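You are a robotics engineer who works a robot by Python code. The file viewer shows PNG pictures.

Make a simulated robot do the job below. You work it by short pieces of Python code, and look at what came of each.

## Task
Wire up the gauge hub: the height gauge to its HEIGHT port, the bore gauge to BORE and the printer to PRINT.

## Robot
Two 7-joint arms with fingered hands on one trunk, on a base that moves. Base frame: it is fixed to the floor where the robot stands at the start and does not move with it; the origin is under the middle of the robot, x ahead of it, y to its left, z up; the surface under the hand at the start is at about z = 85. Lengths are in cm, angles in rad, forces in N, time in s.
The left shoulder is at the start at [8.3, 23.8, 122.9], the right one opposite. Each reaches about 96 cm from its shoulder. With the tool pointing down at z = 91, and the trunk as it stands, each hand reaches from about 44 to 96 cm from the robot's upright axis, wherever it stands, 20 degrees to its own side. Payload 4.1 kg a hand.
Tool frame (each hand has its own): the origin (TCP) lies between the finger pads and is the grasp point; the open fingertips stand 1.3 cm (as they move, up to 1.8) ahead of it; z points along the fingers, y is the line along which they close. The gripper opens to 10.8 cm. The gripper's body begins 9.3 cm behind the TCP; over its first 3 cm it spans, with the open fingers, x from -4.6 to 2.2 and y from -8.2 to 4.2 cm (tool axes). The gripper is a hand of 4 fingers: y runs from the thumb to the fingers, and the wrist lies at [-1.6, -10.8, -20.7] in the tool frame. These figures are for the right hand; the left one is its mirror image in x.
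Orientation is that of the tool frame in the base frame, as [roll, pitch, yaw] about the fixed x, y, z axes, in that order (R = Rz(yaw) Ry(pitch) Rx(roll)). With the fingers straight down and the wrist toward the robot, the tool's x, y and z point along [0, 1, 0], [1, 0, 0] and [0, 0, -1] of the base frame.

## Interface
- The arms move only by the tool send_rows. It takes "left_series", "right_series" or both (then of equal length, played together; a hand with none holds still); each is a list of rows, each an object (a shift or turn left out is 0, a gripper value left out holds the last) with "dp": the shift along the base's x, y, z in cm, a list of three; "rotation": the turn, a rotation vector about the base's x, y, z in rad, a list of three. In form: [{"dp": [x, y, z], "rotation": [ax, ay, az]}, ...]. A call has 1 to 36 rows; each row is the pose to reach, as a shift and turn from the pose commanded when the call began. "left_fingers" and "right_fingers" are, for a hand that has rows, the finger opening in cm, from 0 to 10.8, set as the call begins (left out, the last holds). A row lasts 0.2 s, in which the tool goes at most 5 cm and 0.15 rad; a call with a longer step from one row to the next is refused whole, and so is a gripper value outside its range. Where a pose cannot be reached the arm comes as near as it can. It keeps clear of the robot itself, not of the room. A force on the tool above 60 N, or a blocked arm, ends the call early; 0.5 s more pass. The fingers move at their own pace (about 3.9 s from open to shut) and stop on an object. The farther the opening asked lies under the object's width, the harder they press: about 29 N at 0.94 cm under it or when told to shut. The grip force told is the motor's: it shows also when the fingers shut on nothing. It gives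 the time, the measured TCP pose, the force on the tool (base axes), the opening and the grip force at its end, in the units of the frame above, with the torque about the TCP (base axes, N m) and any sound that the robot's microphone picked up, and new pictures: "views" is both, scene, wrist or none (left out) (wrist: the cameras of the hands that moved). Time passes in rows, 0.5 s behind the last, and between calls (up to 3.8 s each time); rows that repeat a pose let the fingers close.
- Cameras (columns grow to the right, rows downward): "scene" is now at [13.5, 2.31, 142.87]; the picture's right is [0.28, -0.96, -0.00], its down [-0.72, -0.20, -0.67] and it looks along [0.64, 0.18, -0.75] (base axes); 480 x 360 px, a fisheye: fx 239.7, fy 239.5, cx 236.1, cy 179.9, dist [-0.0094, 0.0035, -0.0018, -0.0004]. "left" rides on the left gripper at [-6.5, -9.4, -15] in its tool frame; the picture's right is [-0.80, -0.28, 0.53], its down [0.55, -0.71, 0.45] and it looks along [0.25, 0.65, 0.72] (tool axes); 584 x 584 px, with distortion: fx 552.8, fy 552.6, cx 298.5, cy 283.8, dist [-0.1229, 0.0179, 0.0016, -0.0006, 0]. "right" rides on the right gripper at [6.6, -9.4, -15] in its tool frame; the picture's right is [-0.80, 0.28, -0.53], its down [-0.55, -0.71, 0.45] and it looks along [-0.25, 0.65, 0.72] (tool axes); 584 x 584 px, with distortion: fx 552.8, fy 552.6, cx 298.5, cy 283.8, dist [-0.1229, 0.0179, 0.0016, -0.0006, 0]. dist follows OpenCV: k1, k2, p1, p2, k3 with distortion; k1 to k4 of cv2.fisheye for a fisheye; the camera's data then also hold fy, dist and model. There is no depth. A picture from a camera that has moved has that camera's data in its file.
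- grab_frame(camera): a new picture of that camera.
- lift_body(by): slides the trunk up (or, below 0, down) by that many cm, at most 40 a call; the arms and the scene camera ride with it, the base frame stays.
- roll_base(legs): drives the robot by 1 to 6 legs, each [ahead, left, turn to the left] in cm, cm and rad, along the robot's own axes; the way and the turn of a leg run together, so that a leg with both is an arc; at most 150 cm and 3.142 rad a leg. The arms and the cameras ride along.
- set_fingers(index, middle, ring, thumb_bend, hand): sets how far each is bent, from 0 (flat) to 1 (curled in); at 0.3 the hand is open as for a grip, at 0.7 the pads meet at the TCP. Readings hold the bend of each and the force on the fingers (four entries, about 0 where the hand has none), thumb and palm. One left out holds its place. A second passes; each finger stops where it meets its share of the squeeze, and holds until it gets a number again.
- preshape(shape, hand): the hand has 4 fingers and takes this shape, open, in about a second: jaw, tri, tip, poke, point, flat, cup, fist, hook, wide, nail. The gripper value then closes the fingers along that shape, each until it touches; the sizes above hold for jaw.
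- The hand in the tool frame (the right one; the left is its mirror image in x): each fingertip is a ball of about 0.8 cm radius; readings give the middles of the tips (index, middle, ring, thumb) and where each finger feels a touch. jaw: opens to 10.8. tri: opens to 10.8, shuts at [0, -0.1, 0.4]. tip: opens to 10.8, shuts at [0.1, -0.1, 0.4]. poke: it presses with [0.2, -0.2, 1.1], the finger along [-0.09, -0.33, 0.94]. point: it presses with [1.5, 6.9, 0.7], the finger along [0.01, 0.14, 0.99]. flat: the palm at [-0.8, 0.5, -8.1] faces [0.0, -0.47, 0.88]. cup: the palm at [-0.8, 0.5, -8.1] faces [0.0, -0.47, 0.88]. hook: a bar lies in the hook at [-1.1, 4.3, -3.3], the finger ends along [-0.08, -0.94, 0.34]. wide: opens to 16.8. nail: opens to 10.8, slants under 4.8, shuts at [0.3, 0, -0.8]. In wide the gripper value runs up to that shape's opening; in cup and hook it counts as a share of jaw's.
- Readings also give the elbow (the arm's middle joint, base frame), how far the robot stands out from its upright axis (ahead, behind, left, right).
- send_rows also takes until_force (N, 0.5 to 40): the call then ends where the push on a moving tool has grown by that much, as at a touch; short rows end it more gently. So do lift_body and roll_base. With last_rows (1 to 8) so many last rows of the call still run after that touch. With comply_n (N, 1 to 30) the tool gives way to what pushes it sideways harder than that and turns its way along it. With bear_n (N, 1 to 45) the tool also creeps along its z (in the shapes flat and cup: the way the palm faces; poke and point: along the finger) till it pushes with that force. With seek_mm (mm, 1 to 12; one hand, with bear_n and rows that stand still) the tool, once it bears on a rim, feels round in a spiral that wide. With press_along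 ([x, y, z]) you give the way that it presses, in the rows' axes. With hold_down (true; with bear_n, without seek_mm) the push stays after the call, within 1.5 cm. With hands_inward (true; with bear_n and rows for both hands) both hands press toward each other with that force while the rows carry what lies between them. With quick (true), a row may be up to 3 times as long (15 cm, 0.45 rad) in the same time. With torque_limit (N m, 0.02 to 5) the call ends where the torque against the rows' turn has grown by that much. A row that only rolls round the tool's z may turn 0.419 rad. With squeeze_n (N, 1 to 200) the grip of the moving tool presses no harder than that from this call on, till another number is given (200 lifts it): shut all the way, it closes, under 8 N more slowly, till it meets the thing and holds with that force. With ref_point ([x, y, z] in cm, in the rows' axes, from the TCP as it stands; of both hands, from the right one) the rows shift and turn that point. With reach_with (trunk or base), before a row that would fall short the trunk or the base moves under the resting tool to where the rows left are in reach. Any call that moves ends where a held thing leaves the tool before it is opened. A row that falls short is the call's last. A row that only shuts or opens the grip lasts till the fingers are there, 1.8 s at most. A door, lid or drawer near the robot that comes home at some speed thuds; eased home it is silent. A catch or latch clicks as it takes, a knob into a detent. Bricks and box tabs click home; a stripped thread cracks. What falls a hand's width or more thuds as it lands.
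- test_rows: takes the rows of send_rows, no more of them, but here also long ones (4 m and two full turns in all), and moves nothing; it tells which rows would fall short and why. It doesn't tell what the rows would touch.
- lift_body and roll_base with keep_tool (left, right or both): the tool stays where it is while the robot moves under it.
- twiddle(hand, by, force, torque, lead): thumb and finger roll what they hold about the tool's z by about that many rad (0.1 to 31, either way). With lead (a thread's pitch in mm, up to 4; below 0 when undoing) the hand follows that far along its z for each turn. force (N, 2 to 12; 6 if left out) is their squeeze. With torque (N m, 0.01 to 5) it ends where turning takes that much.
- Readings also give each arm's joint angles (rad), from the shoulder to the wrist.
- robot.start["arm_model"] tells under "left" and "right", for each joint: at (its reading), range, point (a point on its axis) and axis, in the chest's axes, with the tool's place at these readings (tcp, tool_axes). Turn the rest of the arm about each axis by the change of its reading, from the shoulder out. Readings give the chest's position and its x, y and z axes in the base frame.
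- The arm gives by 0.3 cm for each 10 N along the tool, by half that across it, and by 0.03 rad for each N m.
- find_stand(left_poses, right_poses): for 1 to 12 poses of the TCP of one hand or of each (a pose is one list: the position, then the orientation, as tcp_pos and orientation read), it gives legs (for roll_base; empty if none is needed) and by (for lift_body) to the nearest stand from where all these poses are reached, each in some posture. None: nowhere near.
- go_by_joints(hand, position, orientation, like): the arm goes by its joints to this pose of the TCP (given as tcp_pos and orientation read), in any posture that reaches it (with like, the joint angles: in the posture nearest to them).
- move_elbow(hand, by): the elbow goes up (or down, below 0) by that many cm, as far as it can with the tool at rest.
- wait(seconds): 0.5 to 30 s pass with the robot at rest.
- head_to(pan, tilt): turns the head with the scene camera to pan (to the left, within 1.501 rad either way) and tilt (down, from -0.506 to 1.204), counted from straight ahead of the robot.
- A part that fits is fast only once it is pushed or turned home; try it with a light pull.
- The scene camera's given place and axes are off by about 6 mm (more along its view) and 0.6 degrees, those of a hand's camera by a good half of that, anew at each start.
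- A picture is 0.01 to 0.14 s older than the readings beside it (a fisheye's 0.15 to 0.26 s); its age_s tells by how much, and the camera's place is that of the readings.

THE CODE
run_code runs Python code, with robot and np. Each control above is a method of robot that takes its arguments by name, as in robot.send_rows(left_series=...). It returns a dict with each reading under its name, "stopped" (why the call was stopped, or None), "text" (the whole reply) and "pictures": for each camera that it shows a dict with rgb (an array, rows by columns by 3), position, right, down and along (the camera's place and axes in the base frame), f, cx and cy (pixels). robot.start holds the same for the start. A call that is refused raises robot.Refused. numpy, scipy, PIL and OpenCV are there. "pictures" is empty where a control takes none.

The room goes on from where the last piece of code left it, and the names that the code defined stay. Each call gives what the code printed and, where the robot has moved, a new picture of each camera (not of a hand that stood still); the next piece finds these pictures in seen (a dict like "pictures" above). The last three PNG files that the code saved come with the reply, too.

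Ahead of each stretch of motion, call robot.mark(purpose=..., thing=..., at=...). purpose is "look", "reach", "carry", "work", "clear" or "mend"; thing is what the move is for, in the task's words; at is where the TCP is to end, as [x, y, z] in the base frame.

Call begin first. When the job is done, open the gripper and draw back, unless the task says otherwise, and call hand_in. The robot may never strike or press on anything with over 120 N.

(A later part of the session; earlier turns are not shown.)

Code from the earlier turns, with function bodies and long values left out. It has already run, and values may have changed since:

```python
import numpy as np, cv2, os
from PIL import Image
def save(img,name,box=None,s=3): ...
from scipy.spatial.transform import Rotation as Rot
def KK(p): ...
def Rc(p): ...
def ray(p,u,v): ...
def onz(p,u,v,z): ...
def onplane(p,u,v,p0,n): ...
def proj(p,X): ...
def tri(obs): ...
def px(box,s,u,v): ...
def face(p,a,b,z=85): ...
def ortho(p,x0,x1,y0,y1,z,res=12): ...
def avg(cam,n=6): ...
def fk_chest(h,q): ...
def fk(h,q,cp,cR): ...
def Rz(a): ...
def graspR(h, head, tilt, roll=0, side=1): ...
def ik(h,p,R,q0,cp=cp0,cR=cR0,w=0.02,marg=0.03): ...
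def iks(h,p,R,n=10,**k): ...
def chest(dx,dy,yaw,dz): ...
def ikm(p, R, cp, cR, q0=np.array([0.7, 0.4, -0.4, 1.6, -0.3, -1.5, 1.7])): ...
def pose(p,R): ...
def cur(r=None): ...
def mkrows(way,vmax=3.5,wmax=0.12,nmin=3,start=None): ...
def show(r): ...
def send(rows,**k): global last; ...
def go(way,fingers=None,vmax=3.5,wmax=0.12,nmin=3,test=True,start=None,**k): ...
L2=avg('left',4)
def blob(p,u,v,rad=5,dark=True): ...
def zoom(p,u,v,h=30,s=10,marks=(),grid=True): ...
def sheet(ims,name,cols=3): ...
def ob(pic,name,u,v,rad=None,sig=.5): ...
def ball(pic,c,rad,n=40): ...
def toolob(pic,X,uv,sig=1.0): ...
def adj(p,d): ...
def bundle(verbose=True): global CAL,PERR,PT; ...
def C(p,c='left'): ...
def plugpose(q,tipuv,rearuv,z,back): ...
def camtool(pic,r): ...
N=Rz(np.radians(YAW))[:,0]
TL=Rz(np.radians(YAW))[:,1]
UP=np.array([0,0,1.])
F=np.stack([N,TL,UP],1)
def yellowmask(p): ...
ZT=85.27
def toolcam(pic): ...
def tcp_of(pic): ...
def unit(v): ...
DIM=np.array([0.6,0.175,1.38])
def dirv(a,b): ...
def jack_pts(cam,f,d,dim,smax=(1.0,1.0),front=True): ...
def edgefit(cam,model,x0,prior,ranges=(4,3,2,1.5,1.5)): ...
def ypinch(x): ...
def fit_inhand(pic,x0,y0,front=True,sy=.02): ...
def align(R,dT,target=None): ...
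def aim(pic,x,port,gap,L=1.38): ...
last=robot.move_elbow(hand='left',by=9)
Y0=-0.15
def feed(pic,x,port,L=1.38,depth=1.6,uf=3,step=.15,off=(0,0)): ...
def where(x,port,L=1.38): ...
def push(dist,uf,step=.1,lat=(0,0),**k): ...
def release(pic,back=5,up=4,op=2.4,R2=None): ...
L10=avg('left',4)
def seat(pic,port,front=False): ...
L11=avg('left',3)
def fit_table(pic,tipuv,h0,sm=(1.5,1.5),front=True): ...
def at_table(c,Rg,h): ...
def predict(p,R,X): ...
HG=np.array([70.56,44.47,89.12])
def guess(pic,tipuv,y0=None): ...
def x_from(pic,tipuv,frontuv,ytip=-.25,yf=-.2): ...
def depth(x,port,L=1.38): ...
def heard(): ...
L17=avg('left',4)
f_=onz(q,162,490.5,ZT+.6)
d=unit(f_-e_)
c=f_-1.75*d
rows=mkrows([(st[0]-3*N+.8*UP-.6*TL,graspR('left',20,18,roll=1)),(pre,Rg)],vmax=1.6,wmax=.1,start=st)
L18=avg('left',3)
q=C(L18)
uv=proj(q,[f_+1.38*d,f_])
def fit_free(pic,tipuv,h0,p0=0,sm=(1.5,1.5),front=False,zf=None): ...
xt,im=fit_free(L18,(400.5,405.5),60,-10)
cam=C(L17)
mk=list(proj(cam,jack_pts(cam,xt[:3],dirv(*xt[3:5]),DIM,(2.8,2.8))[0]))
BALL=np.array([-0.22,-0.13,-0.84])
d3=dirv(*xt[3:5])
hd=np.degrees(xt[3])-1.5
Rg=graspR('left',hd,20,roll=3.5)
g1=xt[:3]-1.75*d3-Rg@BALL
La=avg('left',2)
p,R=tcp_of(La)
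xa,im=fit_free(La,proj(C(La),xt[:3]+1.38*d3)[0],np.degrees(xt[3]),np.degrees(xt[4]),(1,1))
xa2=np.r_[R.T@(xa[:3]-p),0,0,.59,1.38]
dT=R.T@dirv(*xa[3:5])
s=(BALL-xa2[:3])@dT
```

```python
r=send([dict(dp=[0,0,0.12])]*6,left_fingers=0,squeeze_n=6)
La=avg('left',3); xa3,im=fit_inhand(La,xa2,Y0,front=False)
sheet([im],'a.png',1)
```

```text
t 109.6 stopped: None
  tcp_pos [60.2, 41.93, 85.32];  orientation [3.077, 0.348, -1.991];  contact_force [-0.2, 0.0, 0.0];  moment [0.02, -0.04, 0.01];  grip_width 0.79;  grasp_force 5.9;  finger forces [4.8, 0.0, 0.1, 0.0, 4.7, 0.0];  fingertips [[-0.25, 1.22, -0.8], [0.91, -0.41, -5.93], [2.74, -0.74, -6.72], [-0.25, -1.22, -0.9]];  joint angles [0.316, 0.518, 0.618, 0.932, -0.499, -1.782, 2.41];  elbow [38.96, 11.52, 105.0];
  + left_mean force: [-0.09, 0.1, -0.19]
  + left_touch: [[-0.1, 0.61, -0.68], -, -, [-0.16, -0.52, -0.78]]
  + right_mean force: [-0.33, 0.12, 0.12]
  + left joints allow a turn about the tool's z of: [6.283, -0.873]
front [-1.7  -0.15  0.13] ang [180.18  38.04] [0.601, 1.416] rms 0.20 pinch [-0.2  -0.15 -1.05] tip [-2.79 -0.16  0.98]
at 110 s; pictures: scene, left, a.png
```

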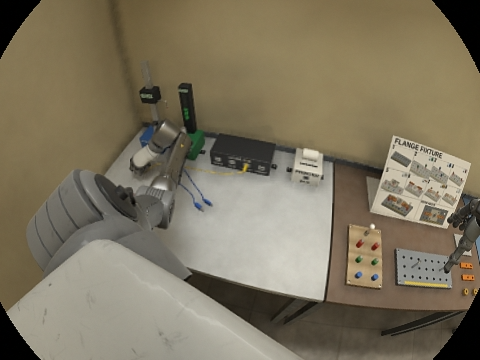

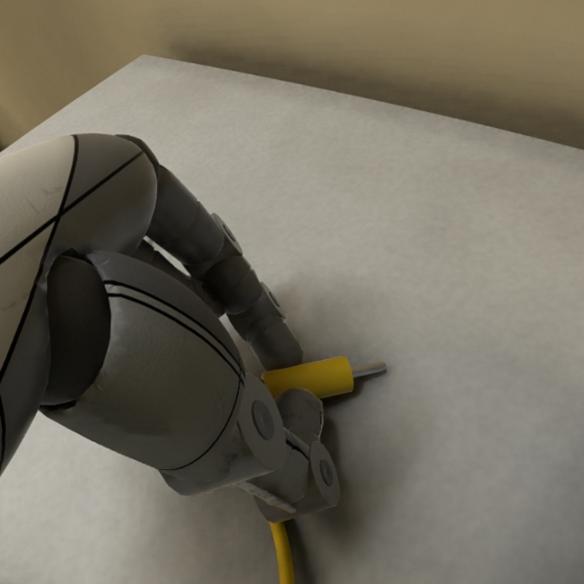

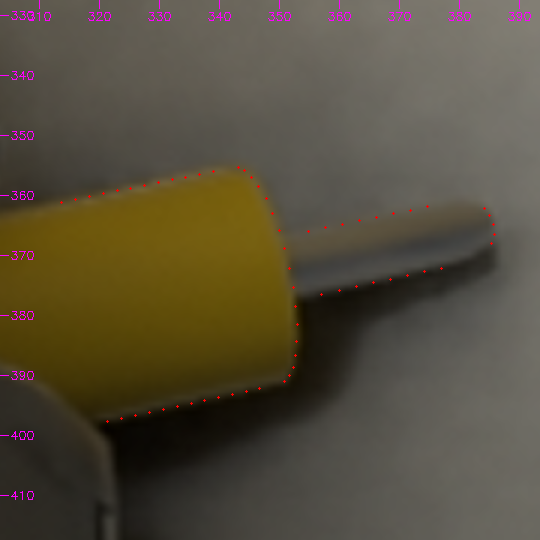

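```python
def insR(x,roll=0):
    dT=dirv(*x[3:5]); y=unit(np.array([0,1.,0])-dT*dT[1]); A=np.stack([dT,y,np.cross(dT,y)],1)
    return F@Rot.from_euler('x',np.radians(roll)).as_matrix()@A.T
def pre_pose(x,port,gap,roll=0,L=1.38):
    R2=insR(x,roll); return port-gap*N-R2@(x[:3]+L*dirv(*x[3:5])),R2
st=tcp_of(La); g_=pre_pose(xa3,HG,1.2,2)
robot.mark(purpose='carry',thing="the cable's yellow plug to the height gauge",at=(g_[0]+2.6*N).tolist())
r=go([(st[0]+1.6*UP,st[1]),(g_[0]-1.8*N,Rz(.12)@g_[1]),g_],vmax=1.5,wmax=.1,start=st,fingers=0,squeeze_n=12)
L19=avg('left',5); x19,im=fit_inhand(L19,xa3,Y0,front=False); aim(L19,x19,HG,1.2)
q=C(L19); uv=proj(q,HG)[0]; print(uv)
sheet([im,zoom(L19,*uv,45,6,[uv])],'a.png',2)
```

```text
17 rows
t 113.5 stopped: None
  tcp_pos [66.75, 43.83, 88.25];  orientation [3.102, 0.661, -2.992];  contact_force [-0.2, -0.5, -0.3];  moment [-0.01, 0.0, 0.0];  grip_width 0.72;  grasp_force 11.6;  finger forces [10.0, 0.0, 0.1, 0.2, 9.8, 0.0];  fingertips [[-0.3, 1.17, -0.72], [0.89, -0.24, -6.42], [2.8, -0.5, -7.11], [-0.28, -1.07, -0.91]];  joint angles [-0.122, 0.527, 0.457, 1.412, -0.26, -1.016, 1.997];  elbow [23.71, 17.36, 101.84];
  + left_touch: [[-0.28, 0.81, -0.61], -, -, [-0.1, -0.49, -0.88]]
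  + left joints allow a turn about the tool's z of: [6.283, -2.443]
front [-1.76 -0.21  0.03] ang [182.18  36.51] [0.578, 1.398] rms 0.24 pinch [-0.2  -0.15 -1.13] tip [-2.87 -0.25  0.85]
tip now (n,l,z) from port [-1.14 -0.18  0.17] axis [-1.65  1.43]
[413.29 357.35]
at 113 s; pictures: scene, left, a.png
```

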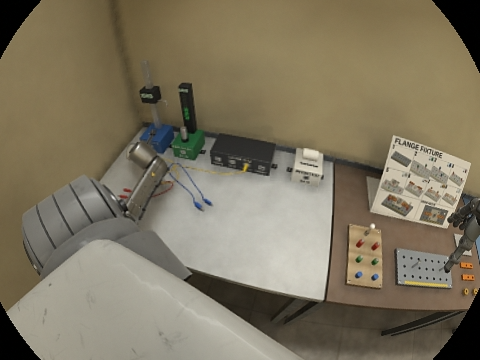

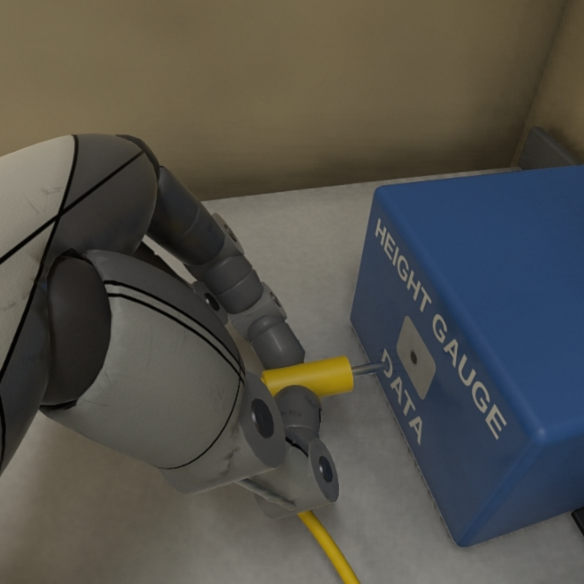

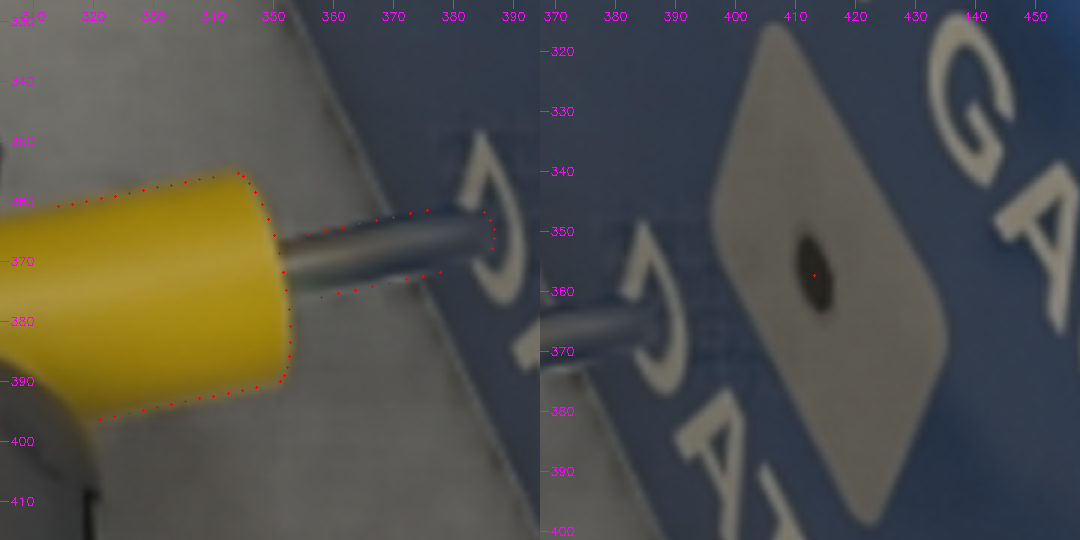

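```python
def jack_full(cam,f,d,rb,lp,lb,front,sm=(1,1),arc=(10,80)):
    P,Tn,W=jack_pts(cam,f,d,[rb,.175,lp],sm,front)
    w=cam['position']-f; e1=unit(w-d*(w@d)); e2=np.cross(d,e1); a=np.radians(np.linspace(*arc,10))[:,None]
    return np.vstack([P,f-lb*d+rb*(e1*np.cos(a)+e2*np.sin(a))]),np.vstack([Tn,-e1*np.sin(a)+e2*np.cos(a)]),np.r_[W,np.ones(10)]
ims=[]
for pic,f0,h0,z in ((L11,PT['HEIGHT']-.17*N-.14*TL,9,89.14),(L10,PT['HEIGHT']-.25*N-.11*TL,9,89.14),(L2,None,-54.6,85.87)):
    cam=C(pic); d0=dirv(np.radians(h0),0)
    if f0 is None: f0=onz(cam,461.7,460.5,z)-1.38*d0
    def m(x):
        P,Tn,W=jack_full(cam,x[:3],dirv(*x[3:5]),x[5],1.4,x[6],False,(2.5,2.5),(-70,70)); return P,Tn,np.maximum(W,0)
    x,mk,e=edgefit(cam,m,np.r_[f0,np.radians(h0),0,.59,2.8],lambda x:np.r_[(x[2]-z)/.005,x[4]/.01]); print(np.round(x[5:],3).tolist(),e,np.linalg.norm(x[:3]-cam['position']))
cam=toolcam(L19)
for y0 in (-.15,0):
    x0=np.r_[x19,2.8]; x0[:3]=cam['position']+(x19[:3]-cam['position'])*(1+(y0+.15)/9.2)
    x,mk,e=edgefit(cam,lambda x:jack_full(cam,x[:3],dirv(*x[3:5]),x[5],x[6],x[7],False,(1,1),(-75,-5)),x0,lambda x:np.r_[(ypinch(x)[1]-y0)/.02,(x[6]-1.4)/.05]); print(y0,x[:3],np.degrees(x[3:5]),np.round(x[5:],3).tolist(),e)
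Image.fromarray(zoom(L19,325,375,75,7,mk)).save('a.png')
```

```text
[0.587, 2.772] 0.30272830591491545 18.22662374206373
[0.581, 2.747] 0.3522198290817417 21.158762034478368
[0.588, 2.769] 0.1371960478754499 27.871533761503734
-0.15 [-1.75 -0.18  0.07] [181.08  37.3 ] [0.579, 1.421, 2.776] 0.30476934204627126
0 [-1.66 -0.02  0.33] [180.7  37.2] [0.591, 1.447, 2.82] 0.31061636104745144
at 113 s; pictures: a.png
```

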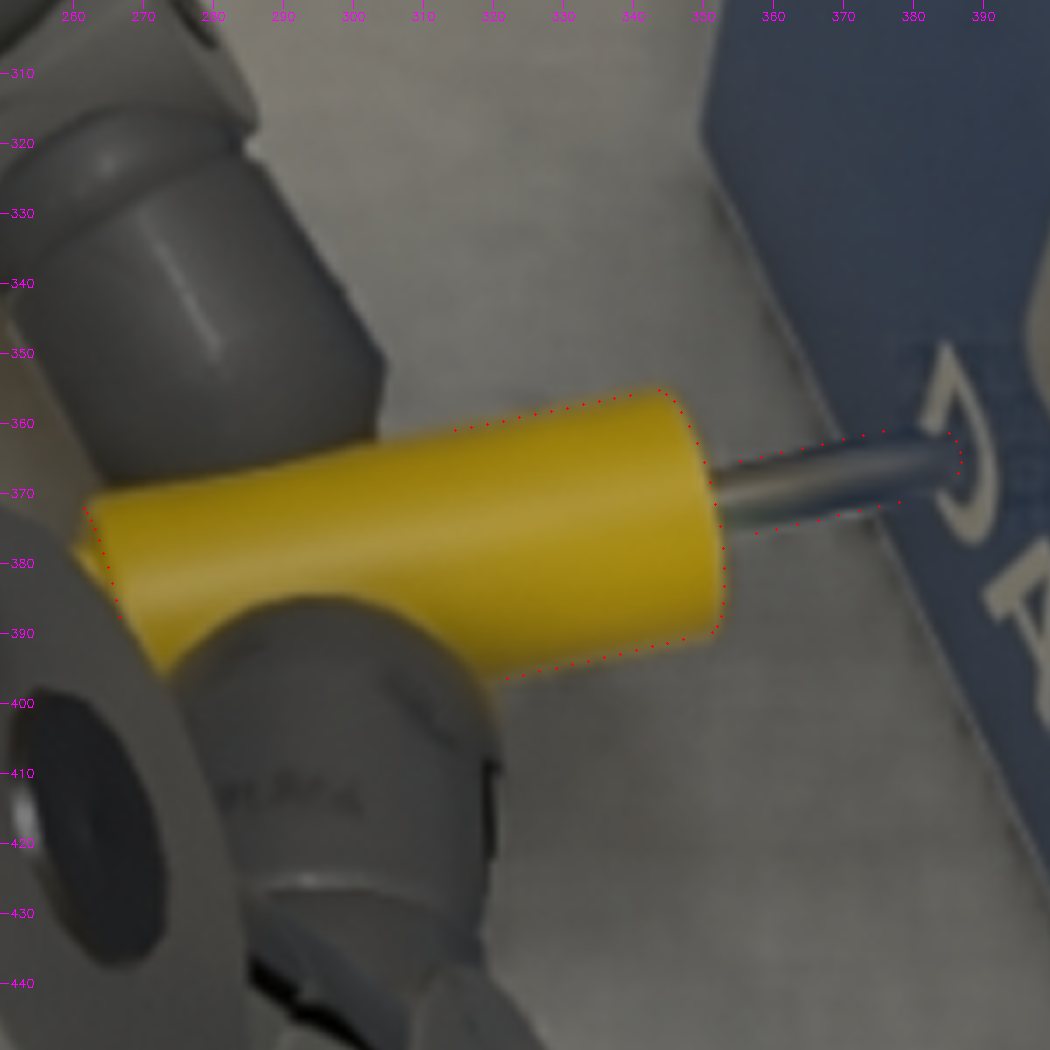

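```python
Y0=-0.1
x19,im=fit_inhand(L19,x19,Y0,front=False)
def port_seen(pic,port,rad=9):
    q=C(pic); uv=blob(pic,*proj(q,port)[0],rad); d_=ray(q,*uv); P=q['position']+d_*((port-q['position'])@d_); print('hole seen off by',F.T@(P-port)); return P
P=port_seen(L19,HG)
robot.mark(purpose='work',thing="the yellow plug into the height gauge's DATA port",at=(tcp_of(L19)[0]+2.6*N).tolist())
r=feed(L19,x19,P,depth=.9,uf=2.5,step=.12); print(depth(x19,P))
La=where(x19,P); q=C(La); tc=toolcam(La)
sheet([zoom(La,375,365,45,8),zoom(La,375,365,45,8,list(proj(q,P))+list(proj(tc,jack_pts(tc,x19[:3],dirv(*x19[3:5]),DIM,front=False)[0])))],'b.png',2)
```

```text
front [-1.73 -0.15  0.13] ang [181.71  36.4 ] [0.584, 1.41] rms 0.24 pinch [-0.2 -0.1 -1. ] tip [-2.84 -0.18  0.95]
hole seen off by [0. 0. 0.]
t 116.0 stopped: stopped in row 10 (left hand): the force on the tool changed by as much as was asked; the commanded pose now lies on the row's line, as far along as the tool got
  tcp_pos [68.21, 44.05, 88.17];  orientation [3.099, 0.64, -2.977];  contact_force [-1.5, 0.1, 0.4];  moment [0.02, 0.0, 0.0];  grip_width 0.78;  grasp_force 12.4;  finger forces [10.4, 0.0, 0.0, 0.0, 9.9, 0.1];  fingertips [[-0.3, 1.17, -0.72], [0.89, -0.24, -6.42], [2.8, -0.5, -7.11], [-0.28, -1.07, -0.91]];  joint angles [-0.07, 0.545, 0.45, 1.354, -0.271, -1.035, 1.993];  elbow [25.58, 17.2, 102.43];
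  + left_touch: [[-0.27, 0.72, -0.79], -, -, [-0.07, -0.55, -0.79]]
  + left joints allow a turn about the tool's z of: [6.283, -2.269]
  + stopped in row 10 (left hand): the force on the tool changed by as much as was asked; the commanded pose now lies on the row's line, as far along as the tool got
[ 0.46 -0.17 -0.02]
tip (n,l,z) if rigid [ 0.34 -0.07 -0.01] force (n,l,z) [-1.46  0.35  0.4 ]
at 116 s; pictures: scene, left, b.png
```

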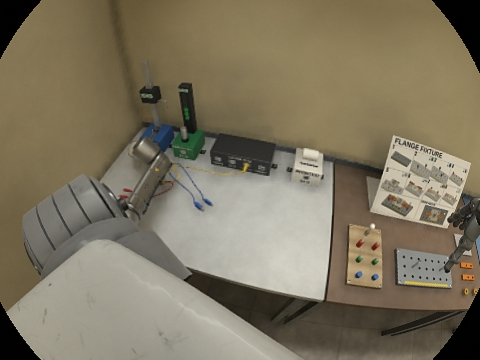

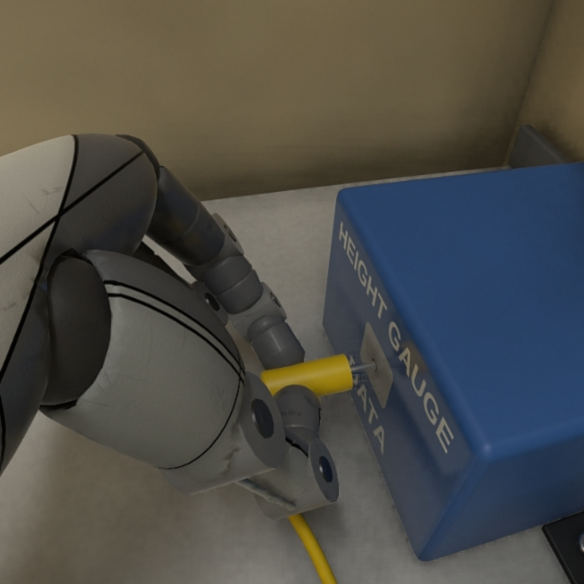

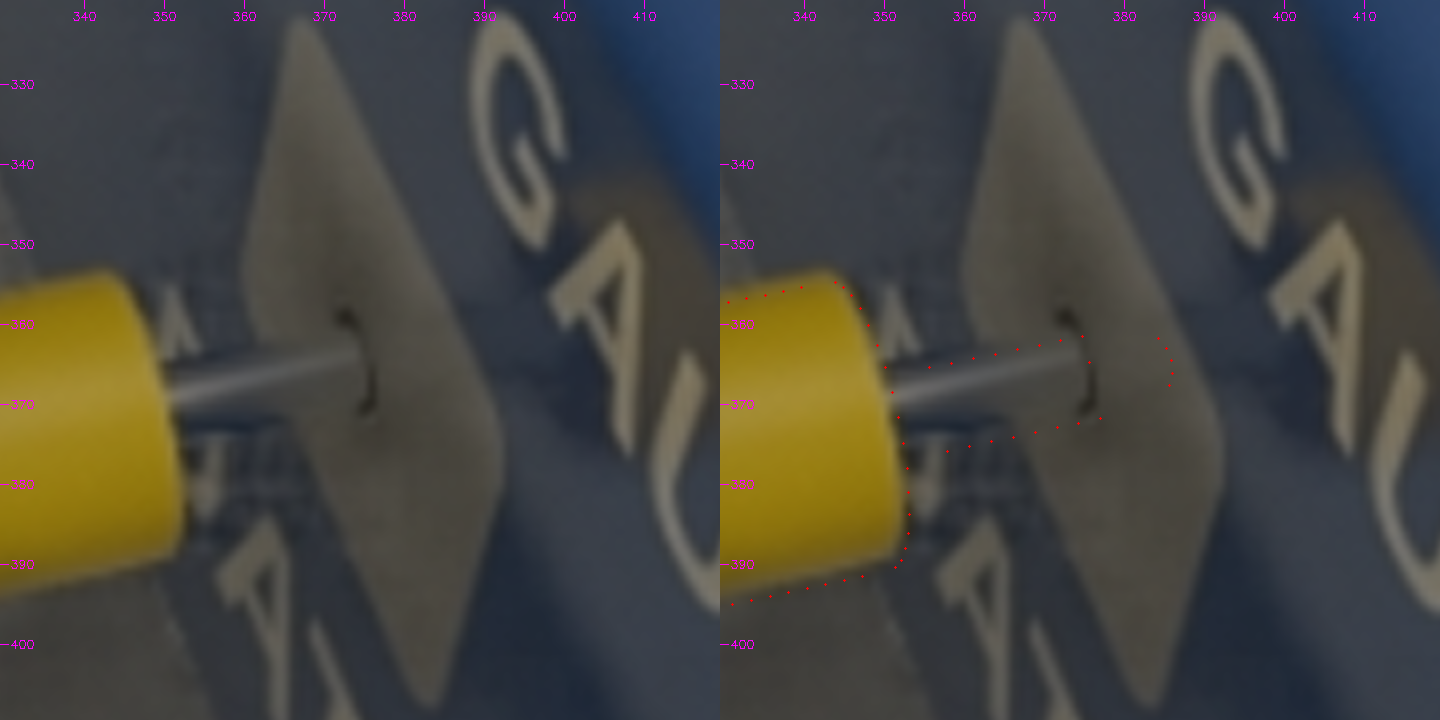

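```python
r=push(0.7,7,step=.18,lat=(.05,0)); print(depth(x19,P))
r=push(0.85,19,step=.14,left_fingers=0,squeeze_n=24); print(depth(x19,P),heard())
Lb=where(x19,P); sheet([zoom(La,325,375,70,5),zoom(Lb,325,375,70,5)],'b.png',2)
```

```text
t 117.3 stopped: None
  tcp_pos [68.67, 44.19, 88.26];  orientation [3.099, 0.64, -2.975];  contact_force [-6.3, -1.3, -0.2];  moment [0.03, -0.07, 0.01];  grip_width 0.79;  grasp_force 12.3;  finger forces [10.4, 0.0, 0.0, 0.1, 10.7, 0.1];  fingertips [[-0.3, 1.17, -0.72], [0.89, -0.24, -6.42], [2.8, -0.5, -7.11], [-0.16, -1.12, -1.0]];  joint angles [-0.056, 0.552, 0.449, 1.335, -0.271, -1.033, 1.991];  elbow [26.37, 17.35, 102.67];
  + left_touch: [[-0.24, 0.67, -0.83], -, -, [-0.01, -0.48, -0.76]]
  + left joints allow a turn about the tool's z of: [2.967, -2.269]
[ 0.94 -0.11  0.07]
t 119.2 stopped: None
  tcp_pos [69.3, 44.37, 88.21];  orientation [3.099, 0.641, -2.975];  contact_force [-9.7, -2.5, 0.7];  moment [0.06, -0.05, 0.02];  grip_width 0.92;  grasp_force 24.4;  finger forces [20.7, 0.0, 0.0, 0.2, 21.9, 0.0];  fingertips [[-0.34, 1.06, -0.89], [0.89, -0.24, -6.42], [2.8, -0.5, -7.11], [-0.17, -1.03, -1.03]];  joint angles [-0.037, 0.557, 0.445, 1.309, -0.274, -1.025, 1.993];  elbow [27.13, 17.28, 102.57];
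  + left_touch: [[-0.21, 0.58, -0.83], -, -, [-0.13, -0.54, -0.85]]
  + left joints allow a turn about the tool's z of: [2.793, -2.269]
  + heard: snap
[ 1.59 -0.04  0.02] ['heard: snap']
tip (n,l,z) if rigid [ 1.63 -0.04  0.11] force (n,l,z) [-9.98 -0.81  0.7 ]
at 119 s; pictures: scene, left, b.png
```

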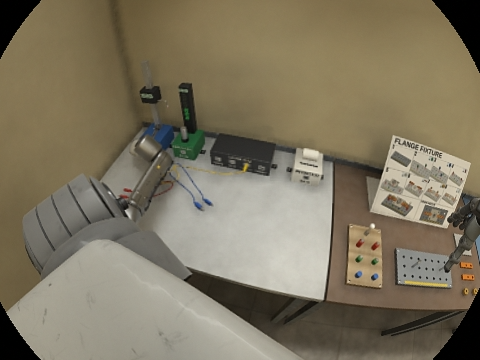

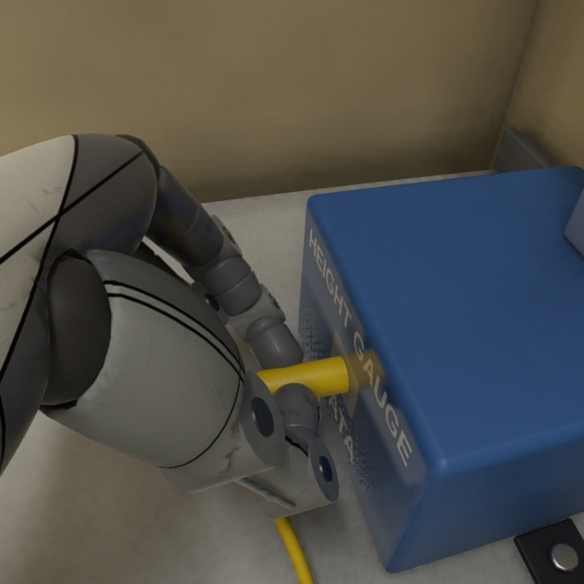

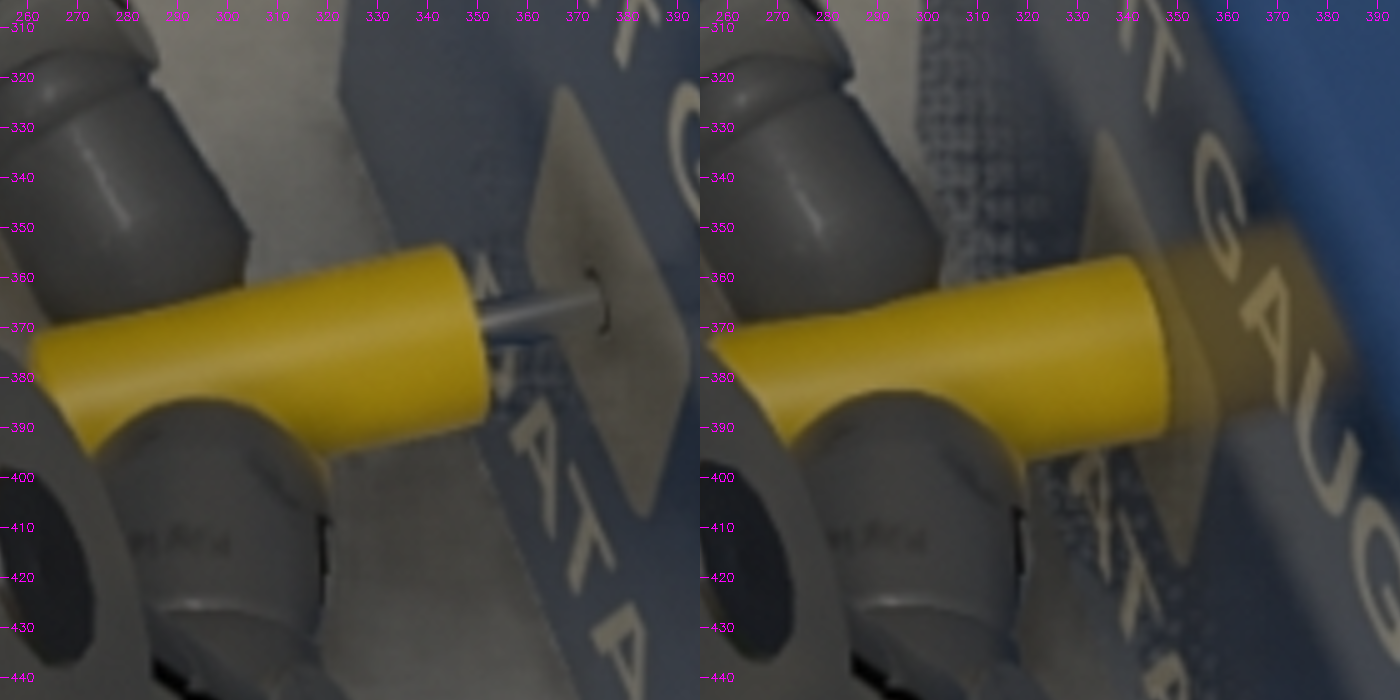

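```python
def tug(back):
    send([dict(dp=(-N*back*s).tolist()) for s in (.5,1,1,1)]); f=F.T@np.array(last['left_mean force']); print('pull',f); return f
tug(0.5); Lc=avg('left',2)
qs=C(seen['scene'],'scene'); print(onz(qs,125,190.5,85.9))
p,R=tcp_of(Lc)
Rg=graspR('left',85,30,roll=3.5); c=np.array([49.5,38.5,85.87]); pre=c+4.5*UP-1.5*dirv(np.radians(85),0)-Rg@BALL
rows=mkrows([(p+2.2*UP-.8*N,R),(np.array([59,41,92.5]),graspR('left',40,32,roll=3)),(pre,Rg)],vmax=2.5,wmax=.11,start=(p,R)); print(len(rows),robot.test_rows(left_series=rows)['text'])
sheet([zoom(Lb,325,375,70,5),zoom(Lc,325,375,70,5)],'b.png',2)
```

```text
t 120.5 stopped: None
  tcp_pos [69.11, 44.29, 88.26];  orientation [3.099, 0.641, -2.977];  contact_force [0.8, -1.2, 2.0];  moment [-0.02, 0.02, 0.0];  grip_width 0.85;  grasp_force 23.7;  finger forces [20.9, 0.0, 0.0, 0.1, 21.7, 0.0];  fingertips [[-0.3, 1.07, -0.79], [0.89, -0.24, -6.42], [2.8, -0.5, -7.11], [-0.17, -1.03, -1.03]];  joint angles [-0.044, 0.555, 0.449, 1.318, -0.272, -1.026, 1.991];  elbow [26.57, 17.36, 102.5];
  + left_mean force: [-0.15, -0.81, 2.24]
  + left_touch: [[-0.21, 0.63, -0.8], -, -, [-0.04, -0.52, -0.87]]
  + right_mean force: [0.12, 0.29, 0.25]
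  + left joints allow a turn about the tool's z of: [2.967, -2.269]
pull [-0.29 -0.77  2.24]
[47.58 40.39 85.9 ]
18 every row is in reach
left fingertips at the last pose, as now bent (base frame): [[48.1, 37.2, 90.3], [49.5, 33.3, 94.4], [49.5, 31.4, 94.1], [50.2, 36.9, 90.3]]
at 121 s; pictures: scene, b.png
```

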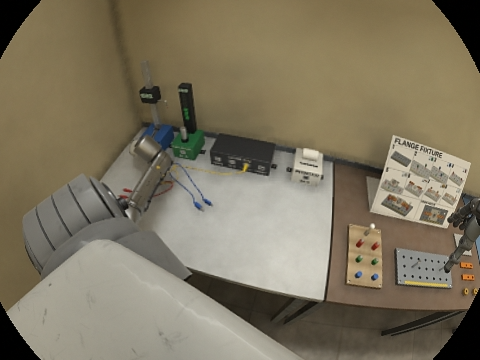

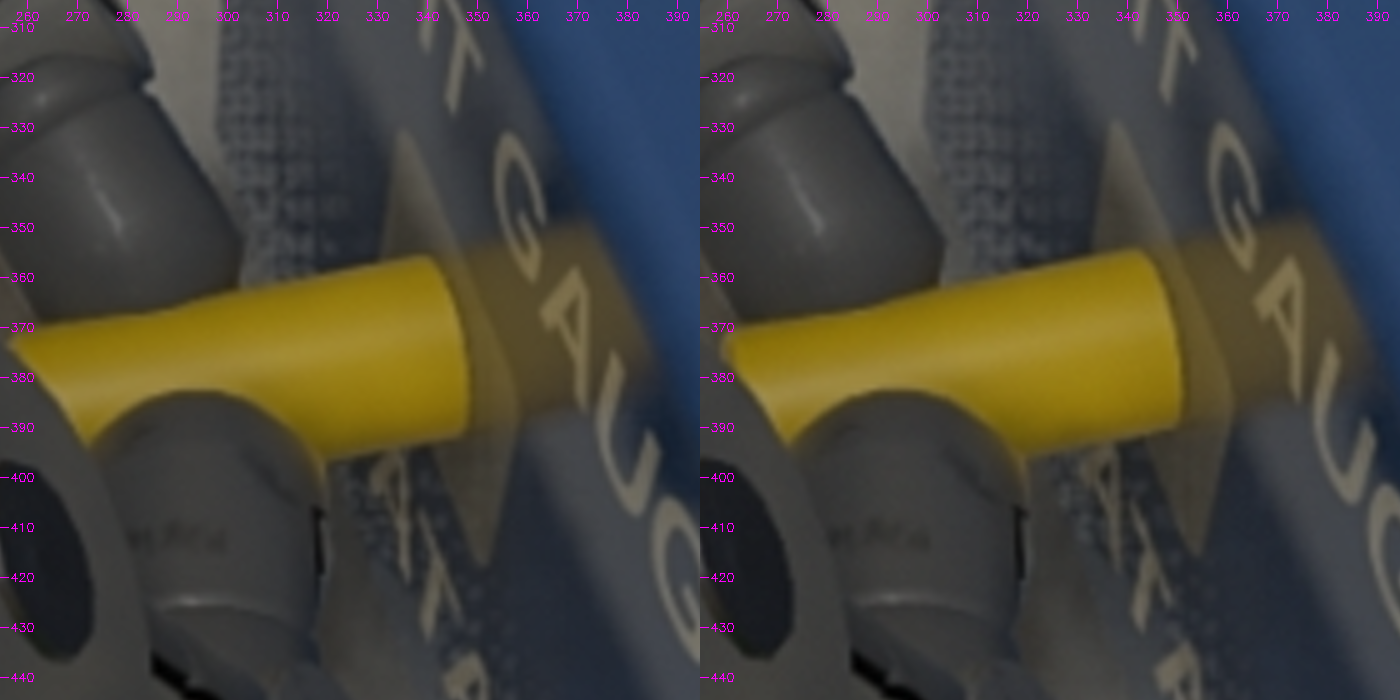

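```python
f=tug(0.16); Lc=avg('left',2); p,R=tcp_of(Lc)
def letgo(what,op=2.2):
    robot.mark(purpose='clear',thing=what,at=(cur()[0]+2*UP).tolist()); send([dict(dp=[0,0,0])],left_fingers=op)
letgo("the plug in the height gauge",2.0)
c=np.array([48.5,39,85.87]); pre=c+4.5*UP-1.5*dirv(np.radians(85),0)-Rg@BALL
robot.mark(purpose='reach',thing="the bore gauge's cable (red plug for the hub)",at=(c-Rg@BALL).tolist())
r=go([(p+2.2*UP-.8*N,R),(np.array([59,41,92.5]),graspR('left',40,32,roll=3)),(pre,Rg)],vmax=2.5,wmax=.11,start=(p,R))
L20=avg('left',3); sc5=avg('scene',6); save(L20['rgb'],'a.png',None,2); sheet([zoom(Lc,325,375,70,5),zoom(sc5,170,180,70,5)],'b.png',2)
```

```text
t 121.8 stopped: None
  tcp_pos [69.09, 44.3, 88.27];  orientation [3.099, 0.641, -2.977];  contact_force [2.9, -0.3, 1.9];  moment [0.0, 0.03, 0.03];  grip_width 0.86;  grasp_force 24.1;  finger forces [20.5, 0.1, 0.0, 0.0, 21.1, 0.0];  fingertips [[-0.3, 1.07, -0.79], [0.89, -0.24, -6.42], [2.8, -0.5, -7.11], [-0.17, -1.03, -1.03]];  joint angles [-0.045, 0.553, 0.449, 1.321, -0.272, -1.028, 1.99];  elbow [26.6, 17.04, 102.69];
  + left_mean force: [2.77, -0.77, 1.83]
  + left_touch: [[-0.18, 0.62, -0.8], -, -, [-0.11, -0.54, -0.98]]
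  + right_mean force: [-0.12, 0.41, -0.04]
  + left joints allow a turn about the tool's z of: [2.967, -2.269]
pull [ 2.6  -1.23  1.83]
t 123.3 stopped: None
  tcp_pos [68.99, 44.28, 88.13];  orientation [3.101, 0.639, -2.975];  contact_force [0.1, 0.6, 0.9];  moment [-0.01, -0.01, 0.02];  grip_width 1.91;  grasp_force 0.1;  finger forces [0.1, 0.0, 0.0, 0.0, 0.0, 0.1];  fingertips [[-0.12, 1.71, -0.71], [0.9, -0.52, -5.36], [2.74, -0.66, -6.27], [-0.15, -1.76, -0.82]];  joint angles [-0.047, 0.553, 0.449, 1.321, -0.272, -1.026, 1.99];  elbow [26.64, 17.13, 102.75];
  + left_mean force: [1.08, -0.54, 0.75]
  + right_mean force: [-0.04, -0.18, -0.2]
  + left joints allow a turn about the tool's z of: [2.967, -2.269]
18 rows
t 127.4 stopped: None
  tcp_pos [47.87, 37.81, 89.42];  orientation [3.067, 0.517, -1.697];  contact_force [0.5, -0.4, 0.1];  moment [0.01, -0.02, 0.03];  grip_width 1.89;  grasp_force 0.1;  finger forces [0.1, 0.0, 0.1, 0.0, 0.0, 0.0];  fingertips [[-0.22, 1.83, -0.69], [0.9, -0.44, -5.19], [2.73, -0.67, -6.08], [-0.15, -1.76, -0.82]];  joint angles [0.279, 0.209, 0.984, 1.384, -0.967, -1.892, 2.377];  elbow [34.63, 2.87, 99.5];
  + left joints allow a turn about the tool's z of: [4.014, -1.571]
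at 127 s; pictures: scene, left, a.png, b.png
```

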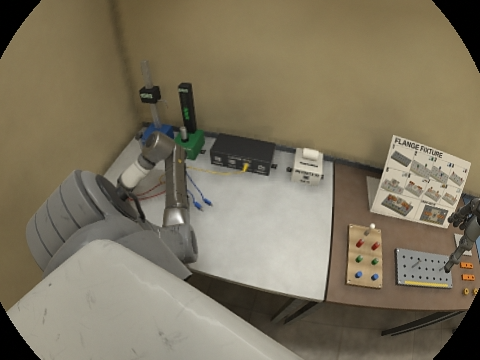

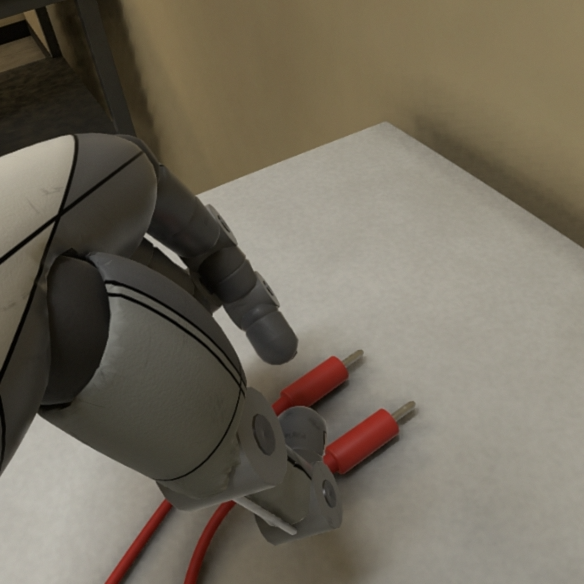

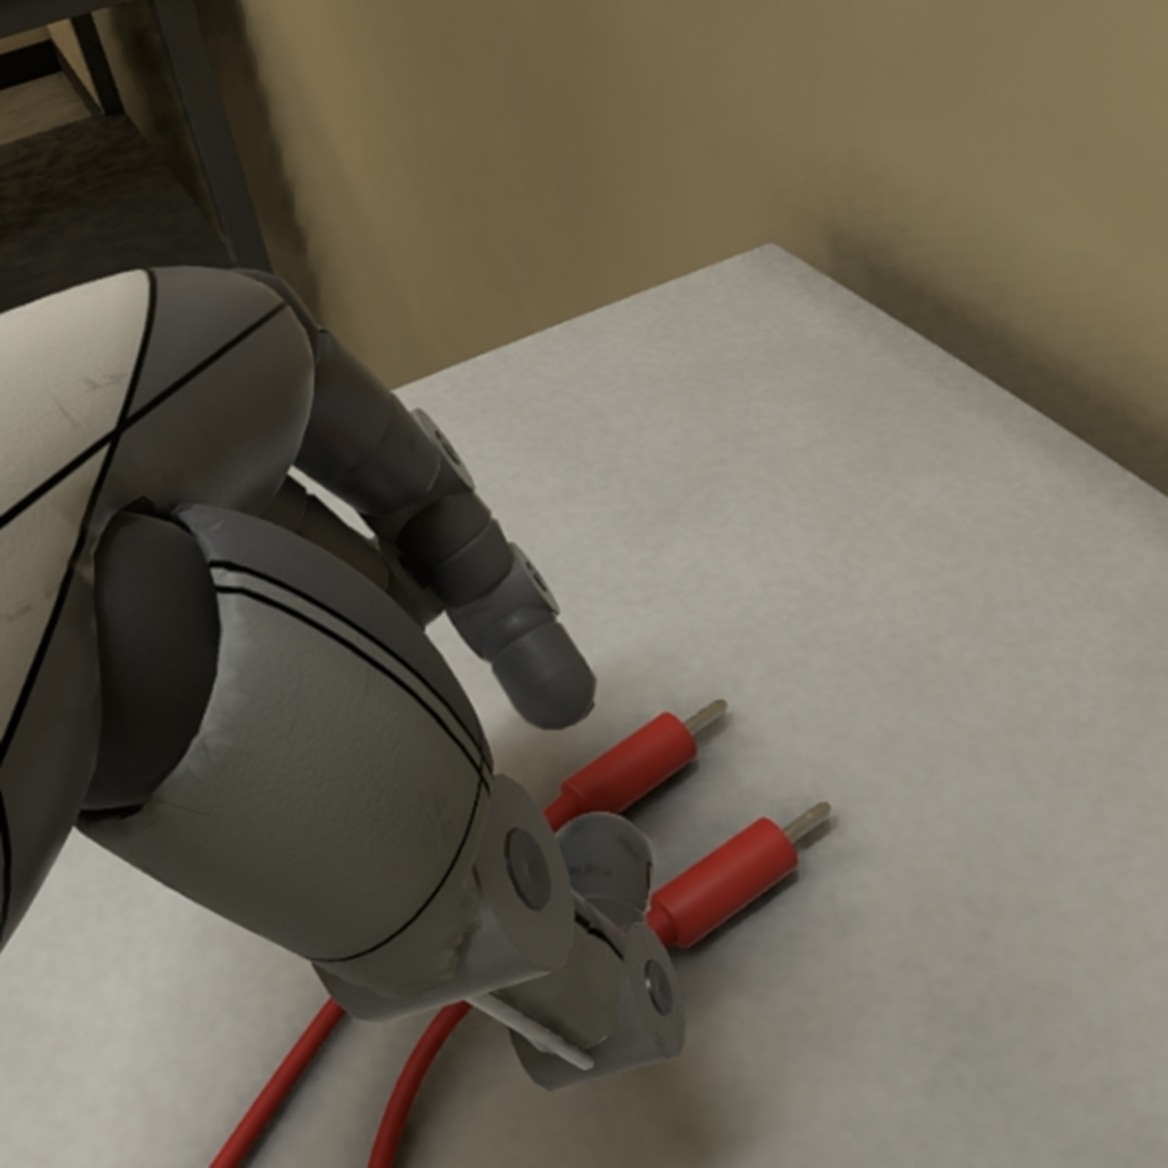

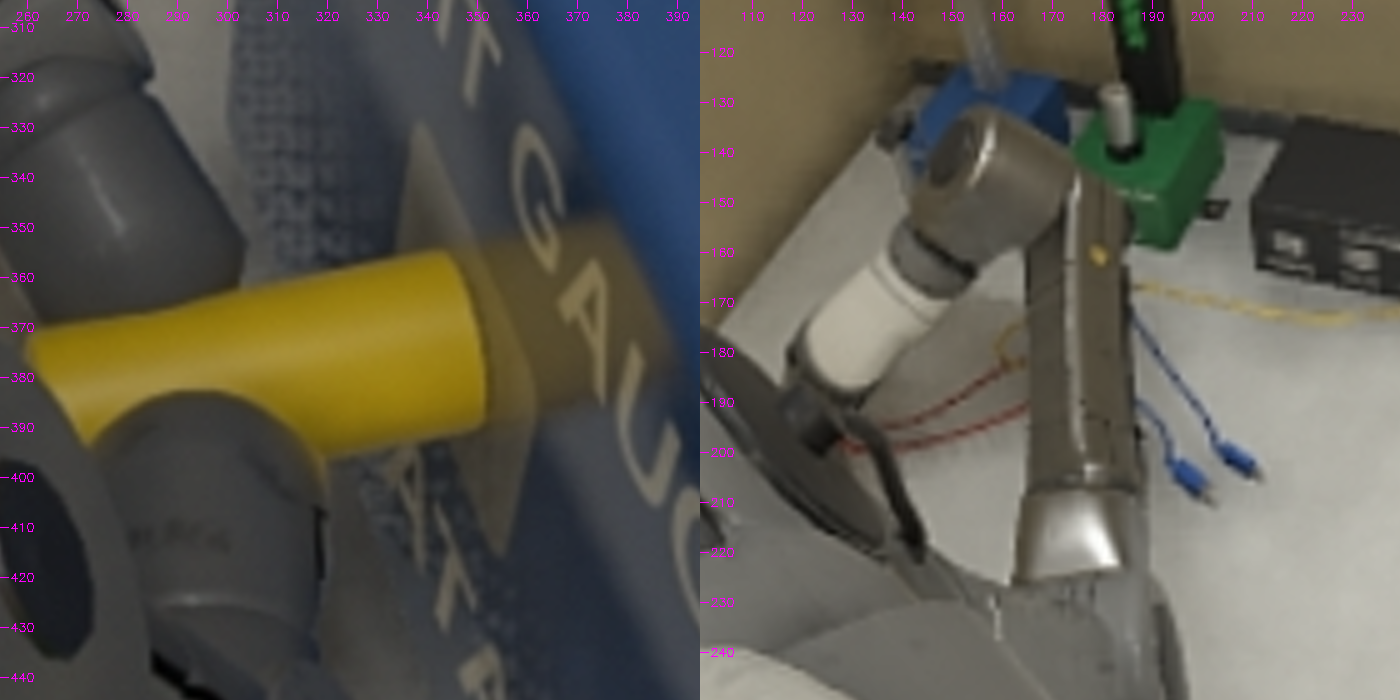

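```python
xr1,i1=fit_free(L20,(414.7,402.7),100,0,(2.3,2.3)); xr2,i2=fit_free(L20,(362.7,351.3),100,0,(2.3,2.3))
sheet([i1,i2],'a.png',2)
Image.fromarray(ortho(C(L20),40,54,29,45,85.7,40)).save('b.png')
d=dirv(xr1[3],0); lat=np.cross(UP,d); print('r2 from r1: along',(xr2[:3]-xr1[:3])@d,'lat',(xr2[:3]-xr1[:3])@lat)
for dh in (0,-8):
    Rg=graspR('left',np.degrees(xr1[3])+dh,28,roll=3.5); g1=xr1[:3]-1.75*d-Rg@BALL
    print(robot.test_rows(left_series=mkrows([(g1+1.5*UP,Rg),(g1,Rg)]))['text'])
    q_,e,m=ikm(g1,Rg,np.array(last['chest position']),np.array(last['chest axes']).T,np.array(last['left_joint angles'])); print(q_,m,fk('left',q_,np.array(last['chest position']),np.array(last['chest axes']).T)[2][3:])
```

```text
front [48.14 41.15 85.87] [104.66  -1.01] [0.597, 1.397] 0.1328554946014065
front [44.92 40.45 85.87] [107.65  -1.6 ] [0.59, 1.383] 0.24320730891304518
r2 from r1: along 0.1404510266276433 lat 3.291577938390889
every row is in reach
left fingertips at the last pose, as now bent (base frame): [[46.9, 38.9, 85.8], [50.0, 36.6, 89.0], [50.8, 34.7, 88.9], [50.4, 39.7, 85.7]]
[ 0.63  0.35  1.62  0.92 -1.41 -1.67  2.64] 0.32321878120638514 [[ 46.04   3.55 106.91]
 [ 53.2   10.45 102.16]
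 [ 62.67  31.82 101.85]
 [ 58.72  32.92  98.18]]
every row is in reach
left fingertips at the last pose, as now bent (base frame): [[46.8, 39.2, 85.8], [49.6, 36.5, 89.0], [50.1, 34.5, 88.9], [50.4, 39.5, 85.7]]
[ 0.53  0.28  1.43  1.03 -1.27 -1.69  2.53] 0.3115938816256032 [[ 43.02   2.43 104.19]
 [ 50.5    9.37 100.04]
 [ 61.47  29.93 101.84]
 [ 57.71  31.57  98.17]]
at 127 s; pictures: scene, a.png, b.png
```

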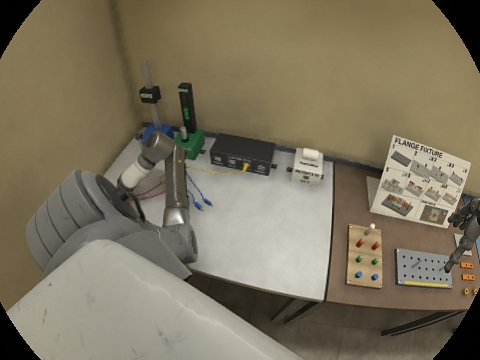

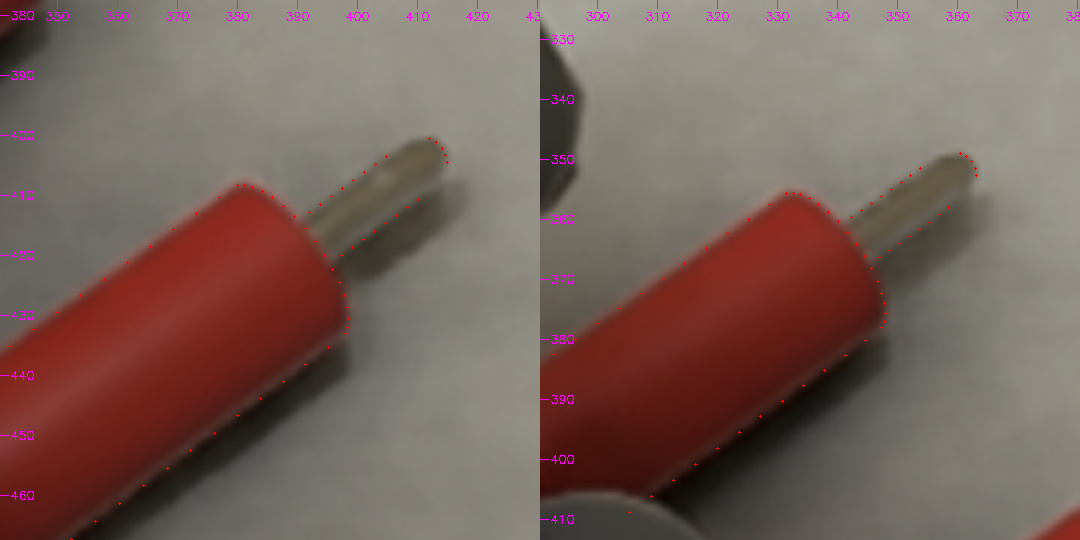

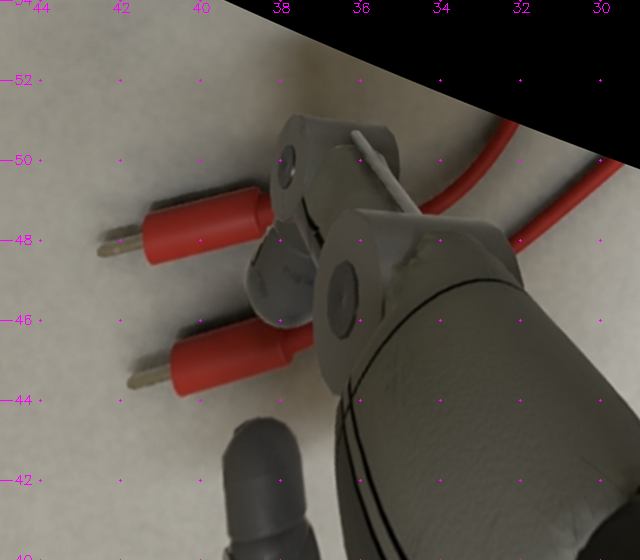

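```python
hd=np.degrees(xr1[3])-6; Rg=graspR('left',hd,28,roll=3.5); c=xr1[:3]-1.75*d
def ball_at(c,Rg,h): return np.r_[c[:2],85.93+h]-Rg@BALL
g1=ball_at(c-0.55*lat,Rg,2.0); g2=ball_at(c-0.65*lat,Rg,.85); g3=ball_at(c-1.7*lat,Rg,.3)
r=go([(g1,Rg),(g2,Rg),(g3,Rg)],vmax=.8,wmax=.07,start=tcp_of(L20))
La=avg('left',3); uv=proj(C(La),xr1[:3]+1.38*d-1.05*lat)[0]; print(uv)
Image.fromarray(zoom(La,325,380,100,5,[uv])).save('b.png')
```

```text
11 rows
t 130.1 stopped: None
  tcp_pos [50.02, 39.88, 85.4];  orientation [3.064, 0.489, -1.451];  contact_force [0.6, 0.2, 0.3];  moment [0.03, 0.01, 0.02];  grip_width 1.89;  grasp_force 0.1;  finger forces [0.1, 0.0, 0.1, 0.1, 0.0, 0.1];  fingertips [[-0.22, 1.83, -0.69], [0.9, -0.44, -5.19], [2.73, -0.67, -6.08], [-0.15, -1.76, -0.82]];  joint angles [0.51, 0.344, 1.316, 0.942, -1.161, -1.773, 2.613];  elbow [42.81, 4.54, 104.8];
  + left joints allow a turn about the tool's z of: [6.283, -0.524]
[370.24 339.31]
at 130 s; pictures: scene, left, b.png
```

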